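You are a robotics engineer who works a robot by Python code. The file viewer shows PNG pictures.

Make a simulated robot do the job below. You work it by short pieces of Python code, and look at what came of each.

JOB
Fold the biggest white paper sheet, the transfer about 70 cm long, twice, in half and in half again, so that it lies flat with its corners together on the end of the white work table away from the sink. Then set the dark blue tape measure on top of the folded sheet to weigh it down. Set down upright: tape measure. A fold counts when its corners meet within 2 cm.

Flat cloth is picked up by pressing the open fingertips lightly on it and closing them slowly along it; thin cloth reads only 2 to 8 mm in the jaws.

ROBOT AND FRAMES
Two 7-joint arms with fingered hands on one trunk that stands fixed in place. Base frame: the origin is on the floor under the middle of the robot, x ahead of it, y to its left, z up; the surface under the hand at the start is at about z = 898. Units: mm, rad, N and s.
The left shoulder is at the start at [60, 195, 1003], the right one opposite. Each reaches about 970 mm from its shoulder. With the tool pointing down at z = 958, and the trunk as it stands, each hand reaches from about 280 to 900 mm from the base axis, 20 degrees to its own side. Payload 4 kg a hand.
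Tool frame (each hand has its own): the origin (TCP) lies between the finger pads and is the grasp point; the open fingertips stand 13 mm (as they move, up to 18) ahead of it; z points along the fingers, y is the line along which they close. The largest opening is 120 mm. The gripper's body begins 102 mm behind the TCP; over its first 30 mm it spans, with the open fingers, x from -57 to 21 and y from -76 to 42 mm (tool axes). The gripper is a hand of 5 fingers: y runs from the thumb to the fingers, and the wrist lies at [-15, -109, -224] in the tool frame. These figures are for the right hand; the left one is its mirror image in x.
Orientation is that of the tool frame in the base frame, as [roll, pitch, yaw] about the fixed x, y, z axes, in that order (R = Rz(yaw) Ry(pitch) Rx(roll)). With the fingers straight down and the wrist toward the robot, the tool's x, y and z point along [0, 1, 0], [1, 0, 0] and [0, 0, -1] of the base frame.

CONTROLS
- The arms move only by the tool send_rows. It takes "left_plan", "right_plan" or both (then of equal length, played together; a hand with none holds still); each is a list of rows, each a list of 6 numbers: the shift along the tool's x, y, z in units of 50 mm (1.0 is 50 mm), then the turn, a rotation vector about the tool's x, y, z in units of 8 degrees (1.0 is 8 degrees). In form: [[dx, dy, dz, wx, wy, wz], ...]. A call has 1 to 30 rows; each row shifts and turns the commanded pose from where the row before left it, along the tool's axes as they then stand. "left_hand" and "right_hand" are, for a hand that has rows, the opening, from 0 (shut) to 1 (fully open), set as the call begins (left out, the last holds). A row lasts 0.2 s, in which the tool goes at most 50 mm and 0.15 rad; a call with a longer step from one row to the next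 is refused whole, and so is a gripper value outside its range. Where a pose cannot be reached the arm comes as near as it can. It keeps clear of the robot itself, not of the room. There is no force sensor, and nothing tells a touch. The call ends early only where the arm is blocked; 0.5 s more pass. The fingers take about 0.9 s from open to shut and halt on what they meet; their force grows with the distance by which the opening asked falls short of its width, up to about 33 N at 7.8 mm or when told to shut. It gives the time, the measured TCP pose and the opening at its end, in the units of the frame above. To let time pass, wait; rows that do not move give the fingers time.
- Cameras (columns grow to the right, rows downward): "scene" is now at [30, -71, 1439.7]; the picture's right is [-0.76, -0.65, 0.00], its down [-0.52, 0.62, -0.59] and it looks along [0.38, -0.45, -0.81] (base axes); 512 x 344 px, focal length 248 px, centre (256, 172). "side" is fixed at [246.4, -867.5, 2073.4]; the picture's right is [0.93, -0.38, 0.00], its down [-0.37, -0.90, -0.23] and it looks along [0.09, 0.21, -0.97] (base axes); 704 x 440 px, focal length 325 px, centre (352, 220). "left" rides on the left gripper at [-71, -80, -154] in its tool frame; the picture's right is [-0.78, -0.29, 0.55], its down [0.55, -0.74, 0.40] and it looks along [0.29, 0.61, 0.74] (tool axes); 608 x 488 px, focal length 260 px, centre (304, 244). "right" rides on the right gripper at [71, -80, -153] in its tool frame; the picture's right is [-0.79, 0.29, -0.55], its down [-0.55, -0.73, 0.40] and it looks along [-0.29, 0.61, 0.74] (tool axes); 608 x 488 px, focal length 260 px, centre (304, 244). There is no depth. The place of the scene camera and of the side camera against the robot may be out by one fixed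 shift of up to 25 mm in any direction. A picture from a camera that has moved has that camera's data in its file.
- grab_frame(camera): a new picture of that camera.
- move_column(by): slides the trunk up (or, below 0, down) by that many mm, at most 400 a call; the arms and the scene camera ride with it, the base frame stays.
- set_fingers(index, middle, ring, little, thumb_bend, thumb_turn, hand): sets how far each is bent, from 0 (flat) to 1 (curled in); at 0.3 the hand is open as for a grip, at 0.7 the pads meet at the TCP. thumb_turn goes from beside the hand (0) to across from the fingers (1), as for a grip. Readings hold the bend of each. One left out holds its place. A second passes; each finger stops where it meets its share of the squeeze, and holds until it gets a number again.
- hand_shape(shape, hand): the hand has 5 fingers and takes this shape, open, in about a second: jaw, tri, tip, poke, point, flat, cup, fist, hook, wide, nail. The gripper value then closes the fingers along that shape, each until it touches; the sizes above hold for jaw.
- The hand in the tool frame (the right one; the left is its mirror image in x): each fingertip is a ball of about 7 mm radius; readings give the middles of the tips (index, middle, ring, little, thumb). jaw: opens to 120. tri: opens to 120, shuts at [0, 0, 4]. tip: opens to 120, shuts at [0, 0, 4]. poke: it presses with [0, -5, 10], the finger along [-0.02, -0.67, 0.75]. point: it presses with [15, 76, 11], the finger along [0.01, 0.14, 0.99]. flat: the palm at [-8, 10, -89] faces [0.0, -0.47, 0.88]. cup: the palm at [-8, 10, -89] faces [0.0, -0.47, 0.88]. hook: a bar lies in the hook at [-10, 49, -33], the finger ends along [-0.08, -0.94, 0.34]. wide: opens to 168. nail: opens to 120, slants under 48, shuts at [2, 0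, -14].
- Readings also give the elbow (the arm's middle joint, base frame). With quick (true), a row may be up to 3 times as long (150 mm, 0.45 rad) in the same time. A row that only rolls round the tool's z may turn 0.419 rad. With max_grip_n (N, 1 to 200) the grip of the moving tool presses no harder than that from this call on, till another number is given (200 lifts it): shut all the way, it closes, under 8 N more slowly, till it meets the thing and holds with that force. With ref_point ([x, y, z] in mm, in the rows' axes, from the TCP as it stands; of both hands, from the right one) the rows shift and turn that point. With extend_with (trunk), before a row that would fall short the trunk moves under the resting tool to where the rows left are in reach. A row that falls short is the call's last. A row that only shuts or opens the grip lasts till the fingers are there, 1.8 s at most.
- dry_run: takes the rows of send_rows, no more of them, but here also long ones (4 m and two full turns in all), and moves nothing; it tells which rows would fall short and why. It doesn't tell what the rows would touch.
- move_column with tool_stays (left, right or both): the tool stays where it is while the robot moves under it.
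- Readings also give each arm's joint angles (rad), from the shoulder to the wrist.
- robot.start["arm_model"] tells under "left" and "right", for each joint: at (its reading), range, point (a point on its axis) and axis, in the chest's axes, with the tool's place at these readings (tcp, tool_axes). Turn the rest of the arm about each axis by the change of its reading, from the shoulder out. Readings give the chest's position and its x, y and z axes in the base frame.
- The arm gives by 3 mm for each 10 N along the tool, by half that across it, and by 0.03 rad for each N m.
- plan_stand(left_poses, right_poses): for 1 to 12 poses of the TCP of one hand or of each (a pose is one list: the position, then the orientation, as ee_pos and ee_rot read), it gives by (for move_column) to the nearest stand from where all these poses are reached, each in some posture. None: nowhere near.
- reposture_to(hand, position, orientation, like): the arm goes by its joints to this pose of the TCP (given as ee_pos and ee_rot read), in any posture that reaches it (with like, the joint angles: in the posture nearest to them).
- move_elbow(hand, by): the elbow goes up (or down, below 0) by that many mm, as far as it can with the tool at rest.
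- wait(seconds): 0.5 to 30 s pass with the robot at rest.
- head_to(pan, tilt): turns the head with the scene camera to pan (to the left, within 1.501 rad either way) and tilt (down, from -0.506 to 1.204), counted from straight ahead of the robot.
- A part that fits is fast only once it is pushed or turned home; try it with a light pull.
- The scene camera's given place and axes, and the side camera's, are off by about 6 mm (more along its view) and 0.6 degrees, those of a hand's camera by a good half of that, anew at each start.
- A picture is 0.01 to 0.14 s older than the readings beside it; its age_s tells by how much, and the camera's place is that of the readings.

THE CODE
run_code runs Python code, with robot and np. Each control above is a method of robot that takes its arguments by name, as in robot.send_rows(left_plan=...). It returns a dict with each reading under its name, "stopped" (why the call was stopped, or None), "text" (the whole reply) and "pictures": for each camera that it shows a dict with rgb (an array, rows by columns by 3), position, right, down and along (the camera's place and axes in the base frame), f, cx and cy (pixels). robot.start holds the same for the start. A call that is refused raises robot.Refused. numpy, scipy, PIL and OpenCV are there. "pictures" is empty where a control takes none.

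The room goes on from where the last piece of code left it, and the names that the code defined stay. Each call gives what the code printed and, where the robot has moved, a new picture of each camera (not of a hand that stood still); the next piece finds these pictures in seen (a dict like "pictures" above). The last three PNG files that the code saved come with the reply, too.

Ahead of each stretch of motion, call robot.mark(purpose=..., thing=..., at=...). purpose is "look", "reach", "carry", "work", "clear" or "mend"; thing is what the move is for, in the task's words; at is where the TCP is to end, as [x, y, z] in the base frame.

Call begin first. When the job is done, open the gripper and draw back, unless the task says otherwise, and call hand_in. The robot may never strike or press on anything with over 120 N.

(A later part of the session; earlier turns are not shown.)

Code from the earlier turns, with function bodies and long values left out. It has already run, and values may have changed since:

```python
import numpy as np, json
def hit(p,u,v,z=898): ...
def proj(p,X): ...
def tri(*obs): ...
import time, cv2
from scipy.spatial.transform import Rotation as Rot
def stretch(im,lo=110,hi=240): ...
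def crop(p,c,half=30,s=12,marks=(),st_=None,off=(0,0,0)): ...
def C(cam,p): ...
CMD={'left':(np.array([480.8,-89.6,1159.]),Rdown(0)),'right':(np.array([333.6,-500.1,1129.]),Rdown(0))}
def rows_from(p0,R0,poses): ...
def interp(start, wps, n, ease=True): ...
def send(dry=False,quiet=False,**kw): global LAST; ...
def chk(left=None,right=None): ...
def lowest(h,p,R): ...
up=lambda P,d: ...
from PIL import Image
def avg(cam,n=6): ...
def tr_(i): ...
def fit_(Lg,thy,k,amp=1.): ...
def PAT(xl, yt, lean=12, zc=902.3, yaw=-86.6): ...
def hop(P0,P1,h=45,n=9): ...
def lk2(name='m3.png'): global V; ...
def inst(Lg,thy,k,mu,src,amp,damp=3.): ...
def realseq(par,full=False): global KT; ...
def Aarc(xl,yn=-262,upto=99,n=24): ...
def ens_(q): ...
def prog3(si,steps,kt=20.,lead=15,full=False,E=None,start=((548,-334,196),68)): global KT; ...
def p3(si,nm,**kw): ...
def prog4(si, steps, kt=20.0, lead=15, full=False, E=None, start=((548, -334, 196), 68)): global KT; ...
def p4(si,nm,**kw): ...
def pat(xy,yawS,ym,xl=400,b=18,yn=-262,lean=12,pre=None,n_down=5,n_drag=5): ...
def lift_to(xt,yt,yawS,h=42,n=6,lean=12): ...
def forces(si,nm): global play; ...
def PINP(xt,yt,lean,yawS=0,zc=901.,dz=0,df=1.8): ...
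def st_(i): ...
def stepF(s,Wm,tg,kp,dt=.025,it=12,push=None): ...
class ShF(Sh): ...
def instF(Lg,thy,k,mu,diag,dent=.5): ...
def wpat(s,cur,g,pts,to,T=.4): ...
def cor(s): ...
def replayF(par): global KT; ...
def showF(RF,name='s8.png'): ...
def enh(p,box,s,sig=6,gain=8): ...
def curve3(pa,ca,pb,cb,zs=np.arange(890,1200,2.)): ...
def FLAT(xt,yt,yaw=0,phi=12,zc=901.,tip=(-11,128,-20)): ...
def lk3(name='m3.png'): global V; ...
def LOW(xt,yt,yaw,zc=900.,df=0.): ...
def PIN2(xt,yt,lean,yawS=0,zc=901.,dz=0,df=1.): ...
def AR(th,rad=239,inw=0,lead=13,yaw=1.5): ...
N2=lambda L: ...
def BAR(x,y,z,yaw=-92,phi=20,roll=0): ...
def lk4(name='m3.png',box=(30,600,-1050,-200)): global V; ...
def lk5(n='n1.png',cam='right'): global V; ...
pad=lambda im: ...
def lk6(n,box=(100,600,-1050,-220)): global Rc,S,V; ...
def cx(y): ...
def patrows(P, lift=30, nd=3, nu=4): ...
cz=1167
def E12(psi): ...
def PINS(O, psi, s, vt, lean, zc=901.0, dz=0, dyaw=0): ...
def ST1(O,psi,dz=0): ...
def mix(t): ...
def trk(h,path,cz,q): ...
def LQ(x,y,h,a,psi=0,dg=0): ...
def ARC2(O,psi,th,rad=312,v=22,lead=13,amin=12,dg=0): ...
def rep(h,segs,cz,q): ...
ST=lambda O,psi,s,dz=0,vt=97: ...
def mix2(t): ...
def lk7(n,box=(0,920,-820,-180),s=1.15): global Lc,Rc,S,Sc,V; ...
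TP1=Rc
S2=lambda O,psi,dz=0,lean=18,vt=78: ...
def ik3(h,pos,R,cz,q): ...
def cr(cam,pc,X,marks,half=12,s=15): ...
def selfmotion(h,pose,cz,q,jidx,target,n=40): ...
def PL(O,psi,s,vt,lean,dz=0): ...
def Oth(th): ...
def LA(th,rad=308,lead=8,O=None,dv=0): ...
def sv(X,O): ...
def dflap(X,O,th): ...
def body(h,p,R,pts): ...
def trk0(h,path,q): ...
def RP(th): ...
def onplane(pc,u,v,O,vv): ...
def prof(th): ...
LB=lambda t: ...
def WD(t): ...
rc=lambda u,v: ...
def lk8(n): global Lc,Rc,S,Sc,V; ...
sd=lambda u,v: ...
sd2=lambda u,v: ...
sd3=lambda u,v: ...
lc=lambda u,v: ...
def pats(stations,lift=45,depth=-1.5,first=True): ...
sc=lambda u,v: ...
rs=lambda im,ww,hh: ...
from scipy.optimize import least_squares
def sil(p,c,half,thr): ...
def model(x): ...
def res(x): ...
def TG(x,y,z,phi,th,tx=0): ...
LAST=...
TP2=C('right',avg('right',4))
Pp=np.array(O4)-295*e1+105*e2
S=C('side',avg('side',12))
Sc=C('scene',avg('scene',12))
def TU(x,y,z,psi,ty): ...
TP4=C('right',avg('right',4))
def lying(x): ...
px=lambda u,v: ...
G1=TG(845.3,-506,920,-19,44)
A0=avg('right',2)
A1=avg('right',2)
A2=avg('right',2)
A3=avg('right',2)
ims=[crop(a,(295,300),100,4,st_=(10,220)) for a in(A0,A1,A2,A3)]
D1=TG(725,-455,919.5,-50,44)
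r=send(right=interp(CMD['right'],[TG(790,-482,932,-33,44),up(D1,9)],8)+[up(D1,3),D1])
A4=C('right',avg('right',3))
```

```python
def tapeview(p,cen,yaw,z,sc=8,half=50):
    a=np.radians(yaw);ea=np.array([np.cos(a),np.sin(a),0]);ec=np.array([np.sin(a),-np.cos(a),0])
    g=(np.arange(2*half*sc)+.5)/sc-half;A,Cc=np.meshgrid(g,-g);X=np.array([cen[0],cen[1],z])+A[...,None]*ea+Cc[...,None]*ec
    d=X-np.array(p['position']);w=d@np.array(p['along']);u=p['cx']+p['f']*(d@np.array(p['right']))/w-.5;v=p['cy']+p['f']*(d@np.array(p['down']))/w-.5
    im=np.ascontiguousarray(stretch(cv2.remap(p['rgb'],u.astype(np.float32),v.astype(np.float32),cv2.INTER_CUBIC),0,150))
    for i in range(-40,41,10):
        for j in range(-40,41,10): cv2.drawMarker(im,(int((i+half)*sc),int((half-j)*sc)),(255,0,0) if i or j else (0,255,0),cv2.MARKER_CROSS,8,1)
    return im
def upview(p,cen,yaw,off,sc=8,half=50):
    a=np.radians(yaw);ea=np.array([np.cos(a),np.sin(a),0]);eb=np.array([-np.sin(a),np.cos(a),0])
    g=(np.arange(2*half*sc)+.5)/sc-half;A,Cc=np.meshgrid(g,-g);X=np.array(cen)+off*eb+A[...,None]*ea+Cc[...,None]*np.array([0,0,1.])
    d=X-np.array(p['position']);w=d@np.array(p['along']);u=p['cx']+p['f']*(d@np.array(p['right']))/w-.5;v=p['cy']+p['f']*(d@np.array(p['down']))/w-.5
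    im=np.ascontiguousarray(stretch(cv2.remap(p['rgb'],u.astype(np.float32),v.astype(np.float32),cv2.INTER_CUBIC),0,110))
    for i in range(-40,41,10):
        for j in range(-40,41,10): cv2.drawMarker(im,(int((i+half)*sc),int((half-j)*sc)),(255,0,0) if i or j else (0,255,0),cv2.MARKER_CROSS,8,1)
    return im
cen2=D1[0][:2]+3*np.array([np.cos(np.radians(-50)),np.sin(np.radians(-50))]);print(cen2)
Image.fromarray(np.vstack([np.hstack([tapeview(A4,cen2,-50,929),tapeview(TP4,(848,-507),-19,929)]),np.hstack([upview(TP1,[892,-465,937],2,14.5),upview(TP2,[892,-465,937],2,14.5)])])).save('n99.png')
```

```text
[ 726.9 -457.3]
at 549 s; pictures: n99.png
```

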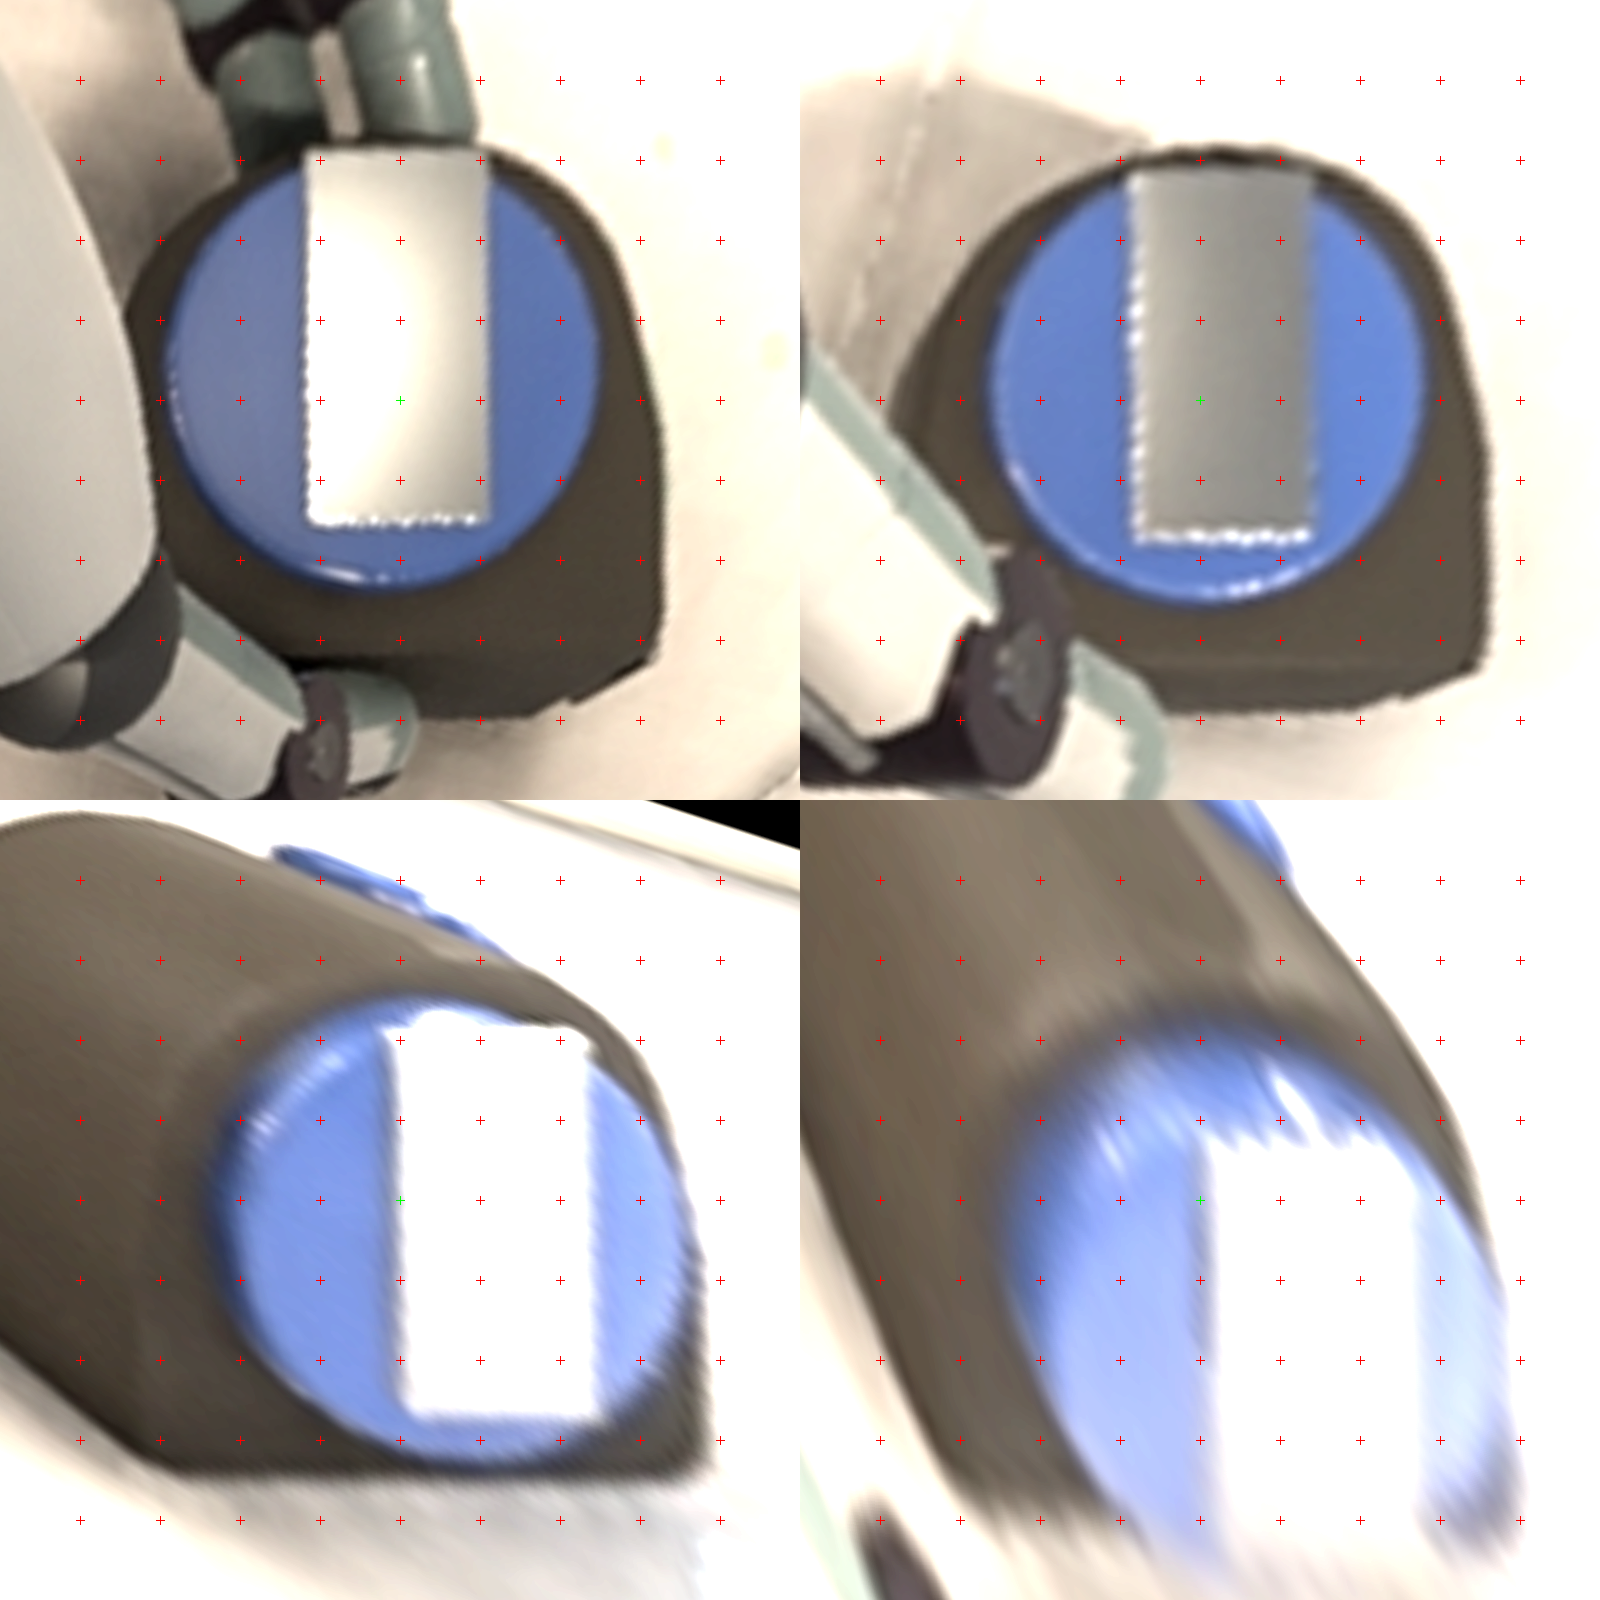

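```python
ea=np.array([np.cos(np.radians(-50)),np.sin(np.radians(-50))]);ec=np.array([ea[1],-ea[0]])
g=cen2-1.5*ea-9*ec;G2=TG(*g,919,40,45);print(g)
path=interp(CMD['right'],[up(D1,32),TG(729,-452,968,-5,44.5),up(G2,34),G2],20)
print(chk(right=path));rows=np.array(rows_from(*CMD['right'],path));print(np.radians(np.linalg.norm(rows[:,3:],axis=1).max()*8))
robot.mark(purpose='mend',thing='tape measure, gripped anew across its length to stand it up',at=[float(x) for x in G2[0]])
r=send(right=[D1]+path,right_hand=0.85)
A5=C('right',avg('right',3));print(r['right_joint angles'])
ML=lying([*(cen2-1.5*ea),-50,69,29,64,32,26,900])
pr=np.array(r['right_ee_pos']);Rr_=Rot.from_euler('xyz',r['right_ee_rot']).as_matrix()
Image.fromarray(np.hstack([crop(A5,(295,300),100,4,st_=(10,220),marks=list(ML)),tapeview(A5,cen2,-50,929)])).save('n100.png')
```

```text
[ 732.9 -450.4]
every row is in reach
0.11170665498486254
t 554.5 stopped None chest 1168.3
right [ 733.3 -452.   920.4] err [ 0.4 -1.6  1.4] rot [-0.   0.2  0.2] w 103.8 elbow [272.9, -434.7, 1317.6]
[0.738, 0.796, 0.407, 1.503, 0.3, -0.166, 0.033]
at 555 s; pictures: scene, right, side, n100.png
```

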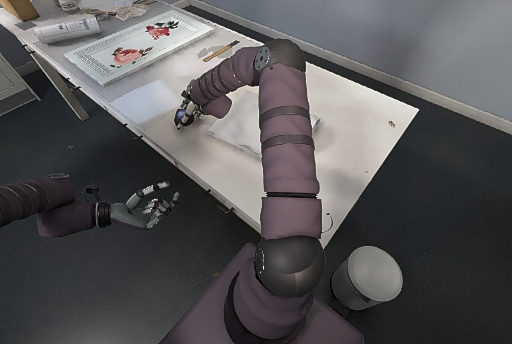

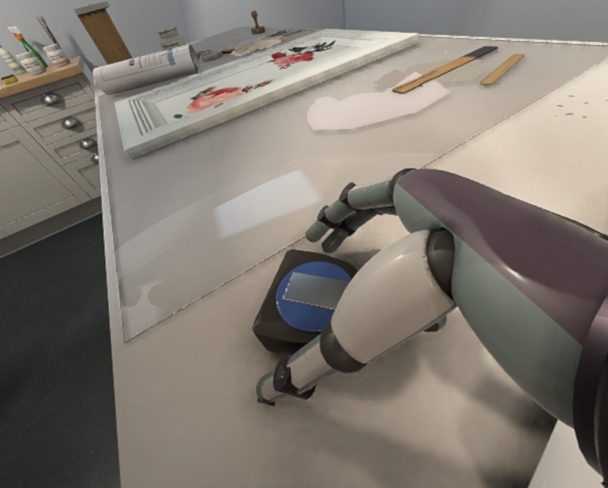

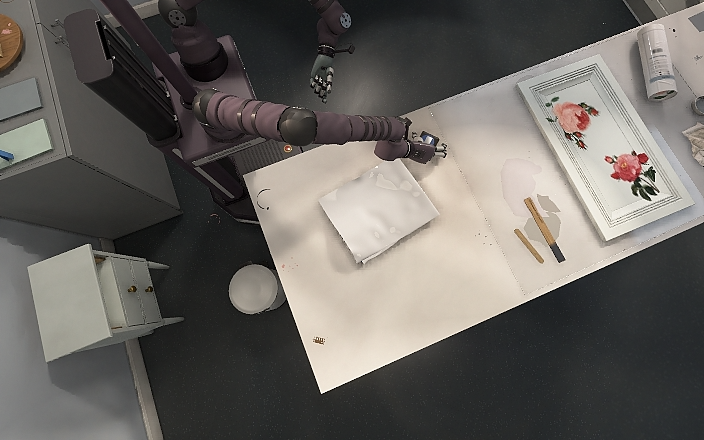

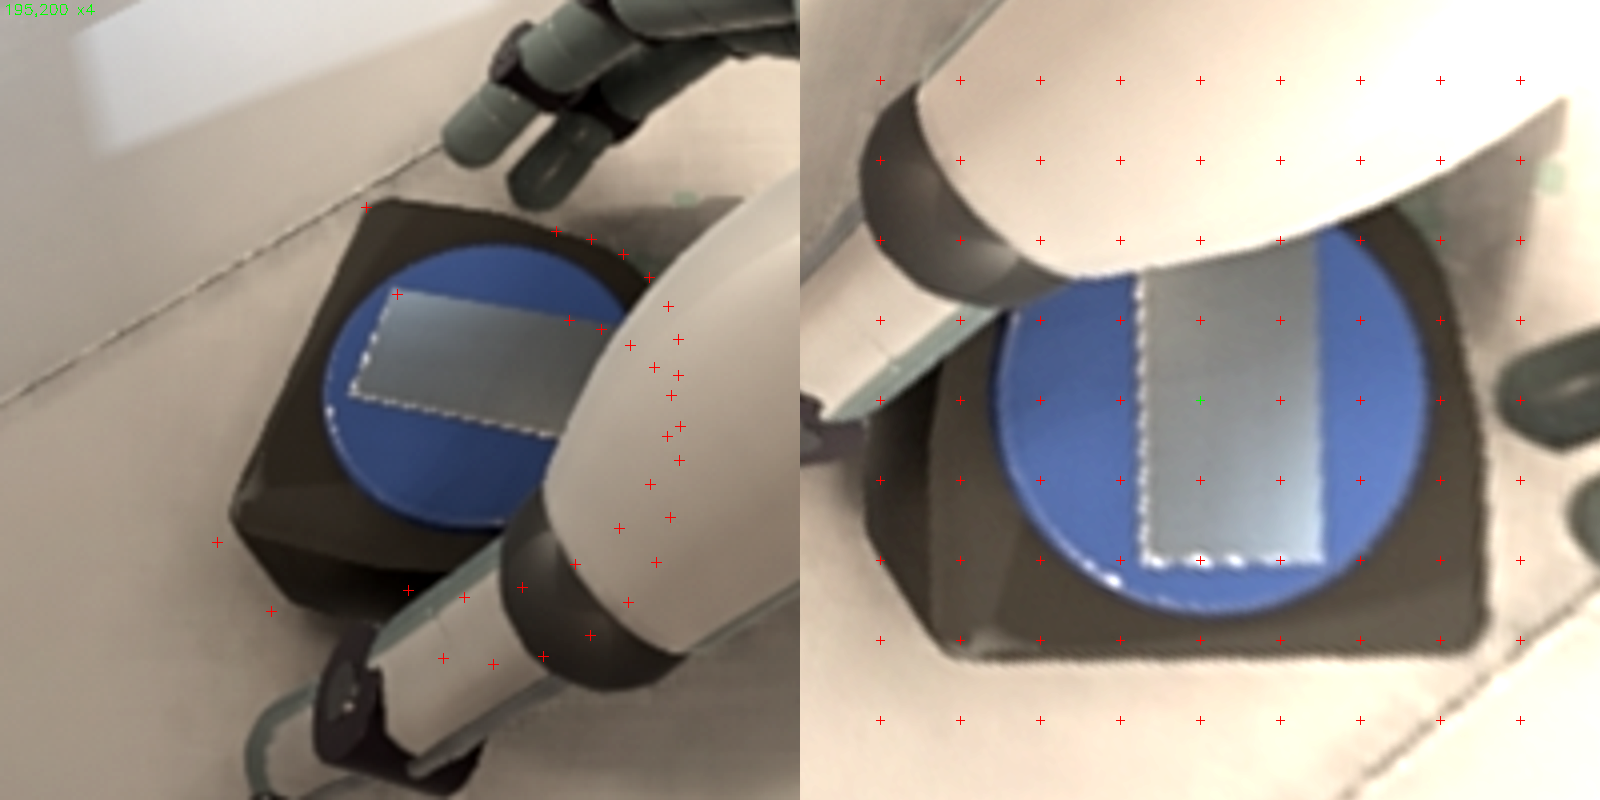

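```python
G2b=(G2[0]+[0.5,0.3,-1.2],G2[1])
r=send(right=[G2b],right_hand=0.0,max_grip_n=12);print(r['right_width'],r['right_fingertips'])
r=send(right=[G2b,G2b,up(G2b,3),up(G2b,8)]);print(r['right_width'],r['right_fingertips'])
B1=avg('right',2)
Image.fromarray(np.hstack([crop(a,(295,300),100,4,st_=(10,220)) for a in(A5,B1)])).save('n101.png')
U1=TU(726,-452,942,-52,20);U2=TU(705,-462,950,-58,-45)
roll=interp(CMD['right'],[U1,U2],18);print(chk(right=roll))
rep('right',[('roll',roll)],cz,np.array(LAST['right_joint angles']))
```

```text
t 555.3 stopped None chest 1168.2
right [ 734.  -450.5  918.9] err [ 0.6 -0.4  1.1] rot [-0.   0.2  0.2] w 88.2 elbow [277.7, -434.7, 1312.4]
88.2 [[9.3, 51.8, 5.2], [-9.0, 49.1, 4.6], [-23.9, -10.4, -65.9], [-37.1, -11.3, -72.8], [-0.3, -50.9, 4.1]]
t 556.8 stopped None chest 1168.2
right [ 735.9 -449.3  924.6] err [ 2.5  0.8 -1.2] rot [-0.   0.2  0.2] w 66.9 elbow [273.5, -432.1, 1320.4]
66.9 [[9.5, 40.6, 4.9], [-8.0, 40.4, 5.2], [-24.1, -9.7, -72.2], [-38.0, -10.1, -77.7], [-1.1, -41.4, 4.1]]
every row is in reach
   roll err 0.1 margin 0.40 j4 [0.07, 1.47, -0.25, 0.43, -1.06, 1.48, 0.91] elbow [ 413. -228. 1156.] wrist [ 772. -292. 1119.]
at 557 s; pictures: scene, right, side, n101.png
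```

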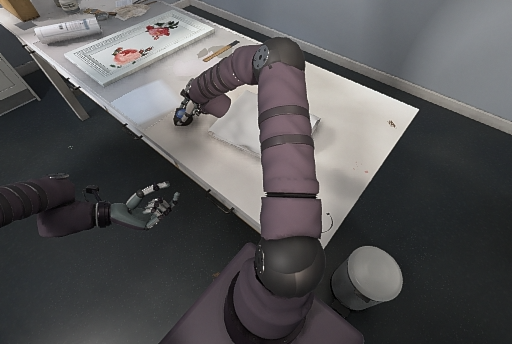

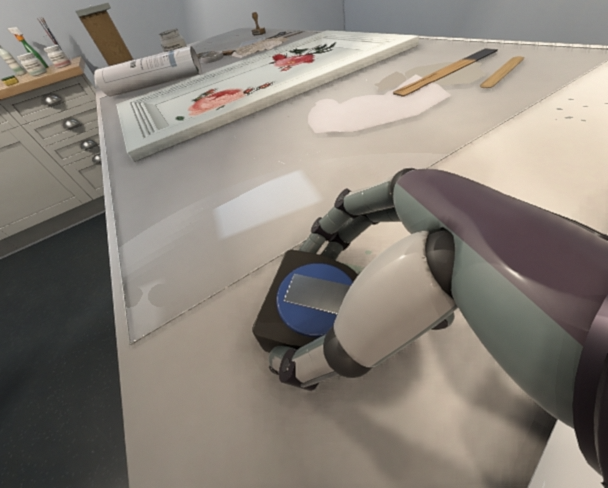

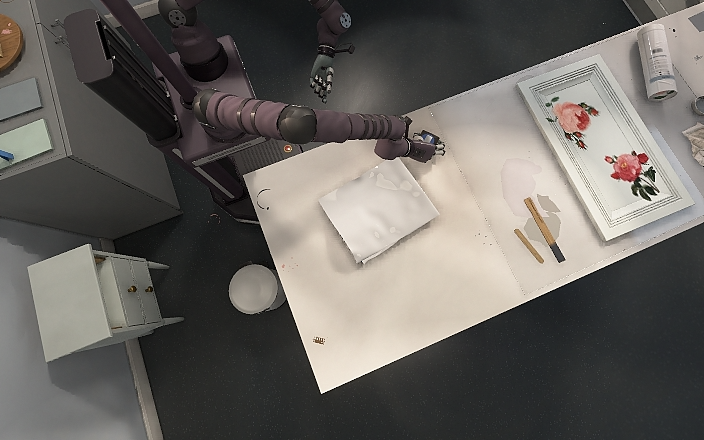

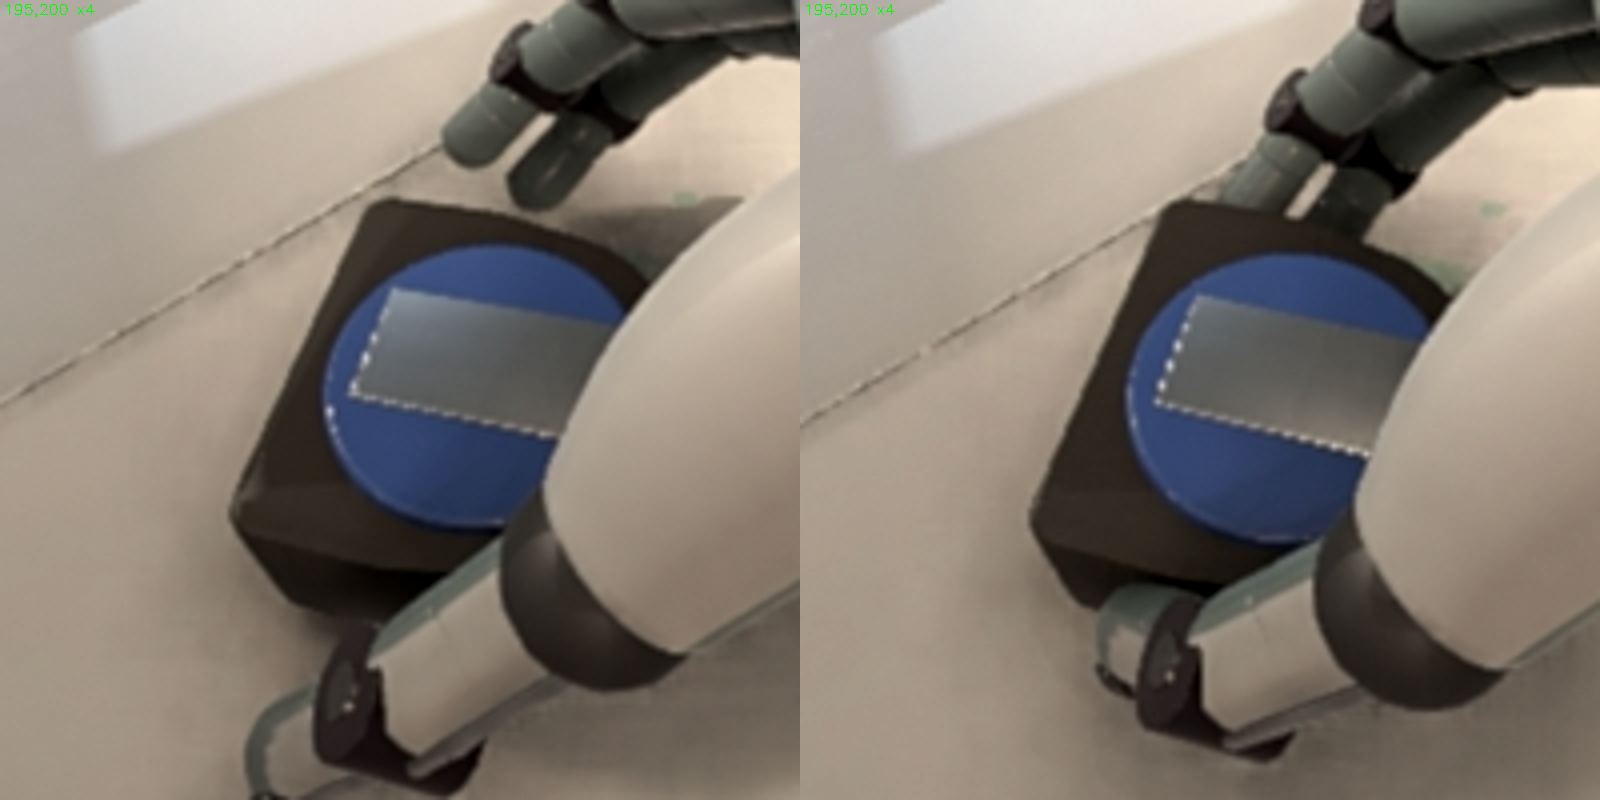

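```python
B2=C('right',avg('right',8))
Image.fromarray(np.hstack([crop(a,(300,303),60,7,st_=(5,130)) for a in(A5,B2)])).save('n102.png')
r=robot.grab_frame(camera='right');print(r['text'][:1200])
```

```text
taken
at 557 s; pictures: n102.png
```

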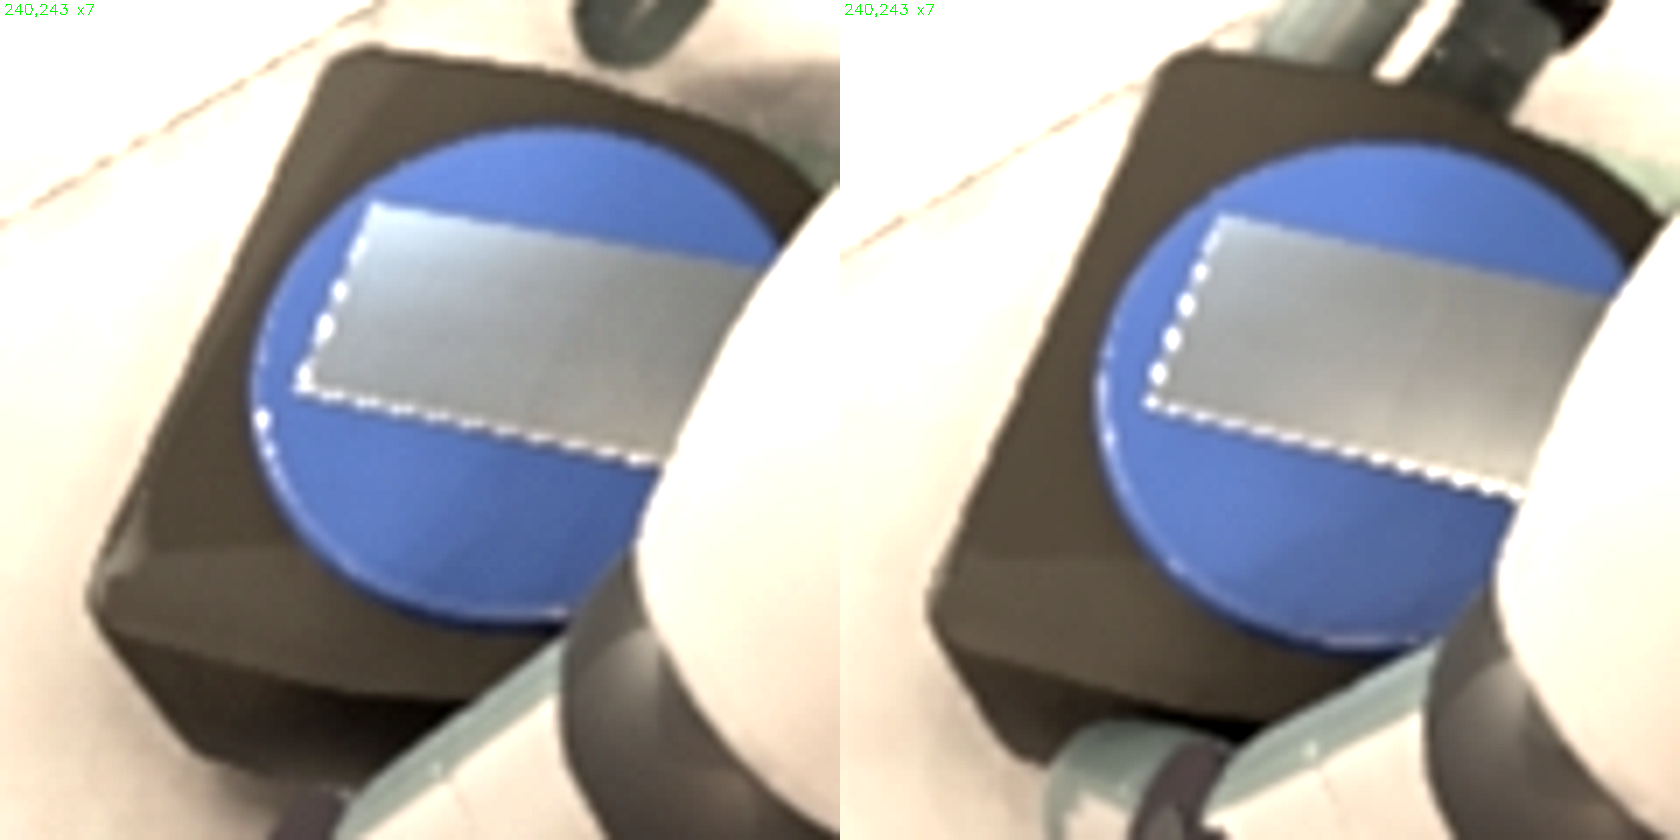

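```python
q7=lambda u,v:(240+u/7,243+v/7)
PTS=[((368,202),935),((293,393),935),((86,600),928),((350,47),928),((195,755),901)]
X5=[hit(A5,*q7(*a),z) for a,z in PTS]
LN5=[hit(A5,*q7(660,468),935),hit(A5,*q7(758,267),935)]
disc5=np.array([hit(A5,*q7(*a),932) for a in((555,126),(505,632),(250,385),(700,170),(320,560),(330,220))])
fc=least_squares(lambda x:np.linalg.norm(disc5[:,:2]-x[:2],axis=1)-x[2],[728,-458,27]).x;print(fc)
DC=np.array([[fc[0]+fc[2]*np.cos(t),fc[1]+fc[2]*np.sin(t),932] for t in np.linspace(0,2*np.pi,120)])
c0=np.array([733,-451,916.])
def fitpose(pic,obs,lines,disc,T0=(np.eye(3),np.zeros(3))):
    def tf(x,X): return T0[0]@(Rot.from_rotvec(x[3:]/100).apply(np.array(X)-c0)+c0+x[:3])+T0[1]
    def rs_(x):
        o=[]
        for X,u in zip(X5,obs):
            if u is not None: o+=list(proj(pic,tf(x,X))-q7(*u))
        for X,(a,b) in zip(LN5,lines):
            a=np.array(q7(*a));b=np.array(q7(*b));d=(b-a)/np.linalg.norm(b-a);w=proj(pic,tf(x,X))-a;o.append(2*(d[0]*w[1]-d[1]*w[0]))
        Q=np.array([proj(pic,tf(x,X)) for X in DC])
        o+=[2*(Q[:,1].min()-q7(0,disc[0])[1]),2*(Q[:,1].max()-q7(0,disc[1])[1]),2*(Q[:,0].min()-q7(disc[2],0)[0])]
        return o
    f=least_squares(rs_,np.zeros(6));return f.x,np.std(f.fun)
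x,e=fitpose(B2,[(379,212),(301,407),(86,605),(345,48),(180,758)],[((301,407),(683,503)),((379,212),(768,297))],(141,660,254))
ea3=np.r_[ea,0];ec3=np.r_[ec,0]
print('shift',x[:3],'rot about a,c,up (deg)',np.degrees([x[3:]@ea3,x[3:]@ec3,x[5]])/100,e)
print(B2['position'],A5['position'])
```

```text
[ 725.4 -457.7   26.6]
shift [1.5 3.7 4.1] rot about a,c,up (deg) [4.8 1.2 0. ] 0.37627977169423815
[ 639.7 -421.3 1081.6] [ 637.7 -424.3 1077.1]
at 557 s; pictures: none, as the robot has not moved
```

```python
U1=TU(729,-452,943,-52,5)
robot.mark(purpose='mend',thing='tape measure, rolled upright',at=[705.,-462.,950.])
r=send(right=interp(CMD['right'],[TU(732,-451,935,-50.5,30),U1],9));print(r['right_width'],r['right_fingertips'])
B3=C('right',avg('right',6))
Image.fromarray(np.hstack([crop(a,(300,303),60,7,st_=(5,130)) for a in(B2,B3)])).save('n103.png')
```

```text
t 559.1 stopped None chest 1168.3
right [ 729.2 -450.5  944.7] err [0.2 1.5 1.7] rot [0.3 0.  0.2] w 66.6 elbow [385.5, -168.0, 1308.1]
66.6 [[8.4, 38.7, 5.1], [-7.6, 38.8, 4.4], [-24.8, -5.5, -77.5], [-37.3, -7.2, -83.9], [0.2, -41.9, 4.0]]
at 559 s; pictures: scene, right, side, n103.png
```

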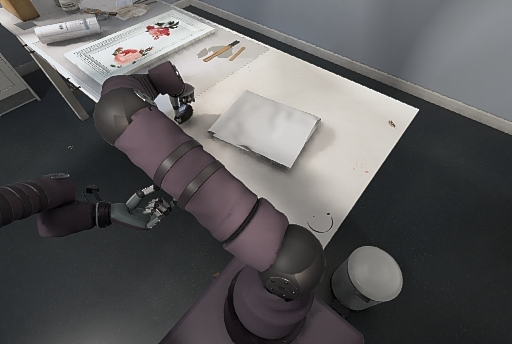

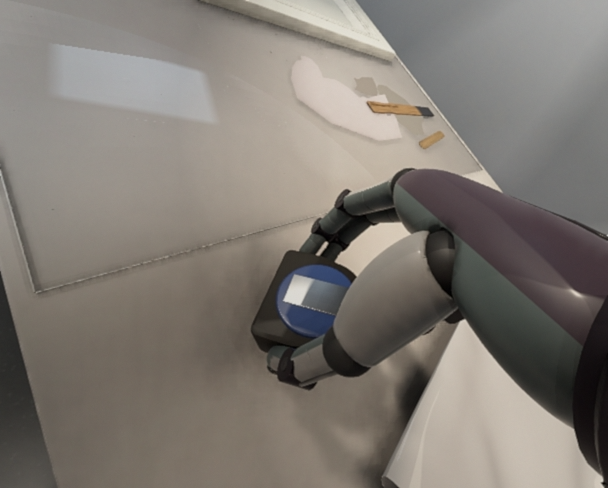

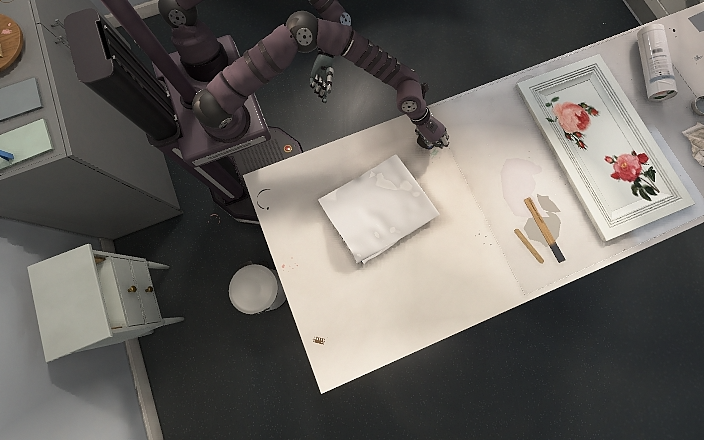

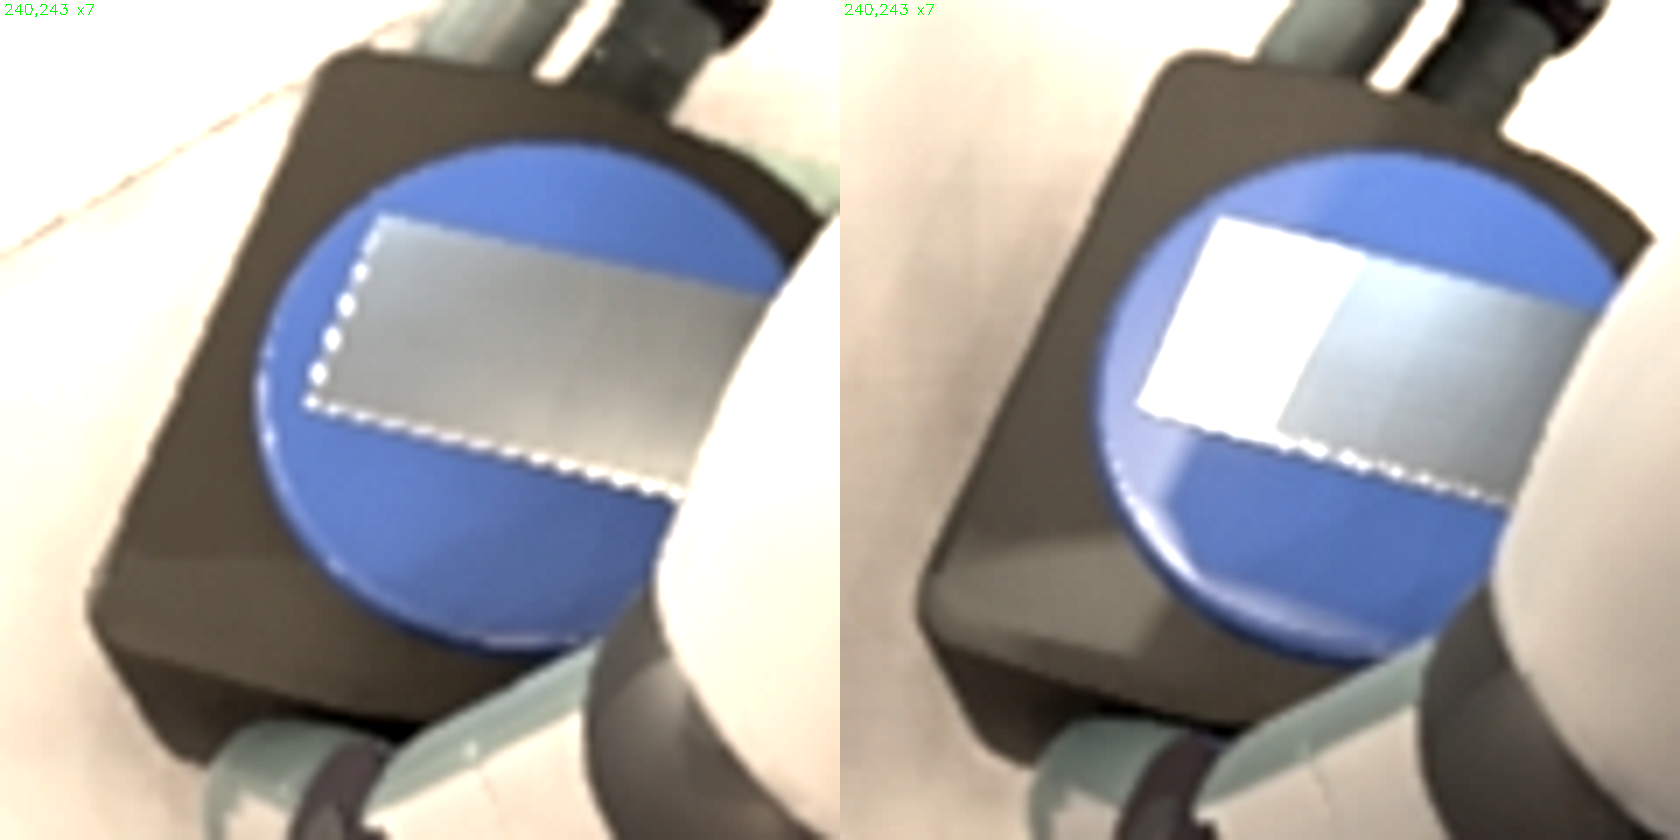

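```python
def asA5(p): q=dict(A5);q['rgb']=p['rgb'];return q
R5=Rr_.copy();p5=pr.copy()
x2,e=fitpose(asA5(B2),[(379,212),(301,407),(86,605),(345,48),(180,758)],[((301,407),(683,503)),((379,212),(768,297))],(141,660,254))
x3,e3=fitpose(asA5(B3),[(374,214),(295,406),(77,602),(343,50),(168,758)],[((295,406),(670,508)),((374,214),(757,309))],(149,663,252))
for x,e_ in((x2,e),(x3,e3)): print('shift a,c,up',np.round([x[:3]@ea3,x[:3]@ec3,x[2]],1),'rot about a,c,up (deg)',np.degrees([x[3:]@ea3,x[3:]@ec3,x[5]])/100,e_)
def inhand(x):
    Q=Rot.from_rotvec(x[3:]/100).as_matrix();base=np.r_[cen2,914.5]+1.5*ea3-32*ec3
    return R5.T@(Q@(base-c0)+c0+x[:3]-p5), R5.T@Q@np.c_[ea3,ec3]   # base centre, axes a and c in the tool frame
bt,ax=inhand(x3);print(bt,ax.T)
def UP(x,y,zb,psi,ih):
    bt,ax=ih;a=np.radians(psi);W=np.c_[[np.cos(a),np.sin(a),0],[0,0,1.]];W=np.c_[W,np.cross(W[:,0],W[:,1])];A=np.c_[ax,np.cross(ax[:,0],ax[:,1])]
    R=W@A.T;return (np.array([x,y,zb])-R@bt,R)
IH=inhand(x3)
P=UP(*Pp,908,-78,IH);print(P[0],P[1][:,2],'lowest',lowest('right',*P),'cam z',(P[0]+P[1]@[71,-80,-153]))
q0=np.array(LAST['right_joint angles'])
path=interp(CMD['right'],[TU(690,-458,965,-55,-18),UP(600,-495,962,-62,IH),UP(420,-580,955,-74,IH),UP(*Pp,938,-78,IH)],26)
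print(chk(right=path))
o=trk('right',path,cz,q0)
for k in range(0,26,3): print(np.round(path[k][0]),'%.1f'%o[k][0],np.round(o[k][1],2).tolist(),np.round(o[k][2][3]),np.round(o[k][2][5]))
```

```text
shift a,c,up [-1.  -0.1 -0.3] rot about a,c,up (deg) [4.9 1.2 0.1] 0.37723566584576473
shift a,c,up [-1.  -1.3 -1.6] rot about a,c,up (deg) [ 6.4  0.4 -0.2] 0.4758637154849818
[14.2  0.6 21.2] [[ 0.   1.  -0. ]
 [-0.8 -0.  -0.6]]
[ 341.1 -611.1  932.3] [-0.8 -0.2 -0.6] lowest 23.20125026023527 cam z [ 485.6 -500.1  972.9]
every row is in reach
[ 726. -452.  946.] 0.0 [-0.32, 1.18, -1.06, 1.24, 0.34, 0.44, 0.61] [ 386. -165. 1302.] [ 640. -382. 1168.]
[ 710. -454.  956.] 0.0 [-0.35, 1.2, -1.06, 1.24, 0.08, 0.55, 0.79] [ 386. -153. 1300.] [ 657. -359. 1180.]
[ 686. -459.  967.] 0.0 [-0.36, 1.21, -1.01, 1.22, -0.19, 0.73, 0.92] [ 386. -149. 1298.] [ 676. -334. 1182.]
[ 653. -471.  979.] 0.0 [-0.31, 1.21, -0.92, 1.17, -0.44, 0.97, 0.98] [ 391. -161. 1290.] [ 697. -320. 1172.]
[ 608. -490.  986.] 0.0 [-0.25, 1.23, -0.85, 1.16, -0.63, 1.18, 0.98] [ 397. -172. 1275.] [ 703. -318. 1140.]
[ 542. -522.  985.] 0.0 [-0.28, 1.13, -0.88, 1.41, -0.68, 1.1, 1.08] [ 384. -181. 1310.] [ 652. -359. 1137.]
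[ 464. -561.  982.] 0.0 [-0.29, 1.05, -0.96, 1.64, -0.71, 0.97, 1.16] [ 372. -193. 1336.] [ 588. -407. 1133.]
[ 400. -589.  976.] 0.0 [-0.28, 1.01, -1.03, 1.8, -0.74, 0.86, 1.21] [ 366. -202. 1346.] [ 534. -443. 1128.]
[ 353. -607.  965.] 0.0 [-0.27, 1.02, -1.09, 1.89, -0.75, 0.75, 1.24] [ 367. -207. 1343.] [ 492. -466. 1117.]
at 559 s; pictures: scene, side
```

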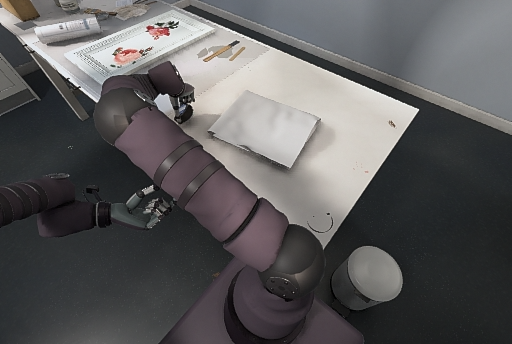

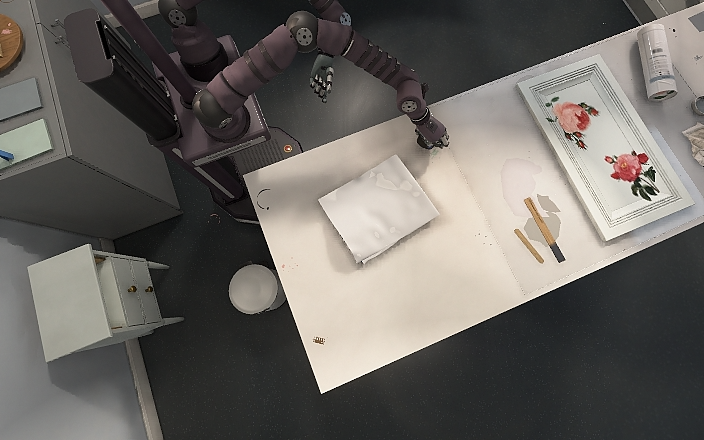

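```python
Sc0=C('scene',avg('scene',10));S0=C('side',avg('side',8));Lc0=C('left',avg('left',6))
robot.mark(purpose='carry',thing='dark blue tape measure onto the folded sheet',at=[float(v) for v in P[0]])
r=send(right=path);print(r['right_width'],r['right_fingertips'],r['right_joint angles'])
B4=C('right',avg('right',6))
Image.fromarray(np.hstack([crop(a,(300,303),60,7,st_=(5,130)) for a in(B3,B4)])).save('n104.png')
lk8('n105.png')
```

```text
t 564.8 stopped None chest 1168.0
right [ 342.8 -611.4  961.6] err [ 1.7 -0.3 -0.7] rot [-0.1 -0.  -0.3] w 65.4 elbow [405.0, -131.9, 1222.4]
65.4 [[8.4, 38.7, 5.1], [-8.1, 40.1, 4.4], [-24.8, -5.5, -77.5], [-37.3, -7.2, -83.9], [0.2, -41.9, 4.0]] [-0.323, 1.471, -1.447, 1.768, 0.119, 0.653, 0.583]
at 565 s; pictures: scene, right, side, n104.png, n105.png
```

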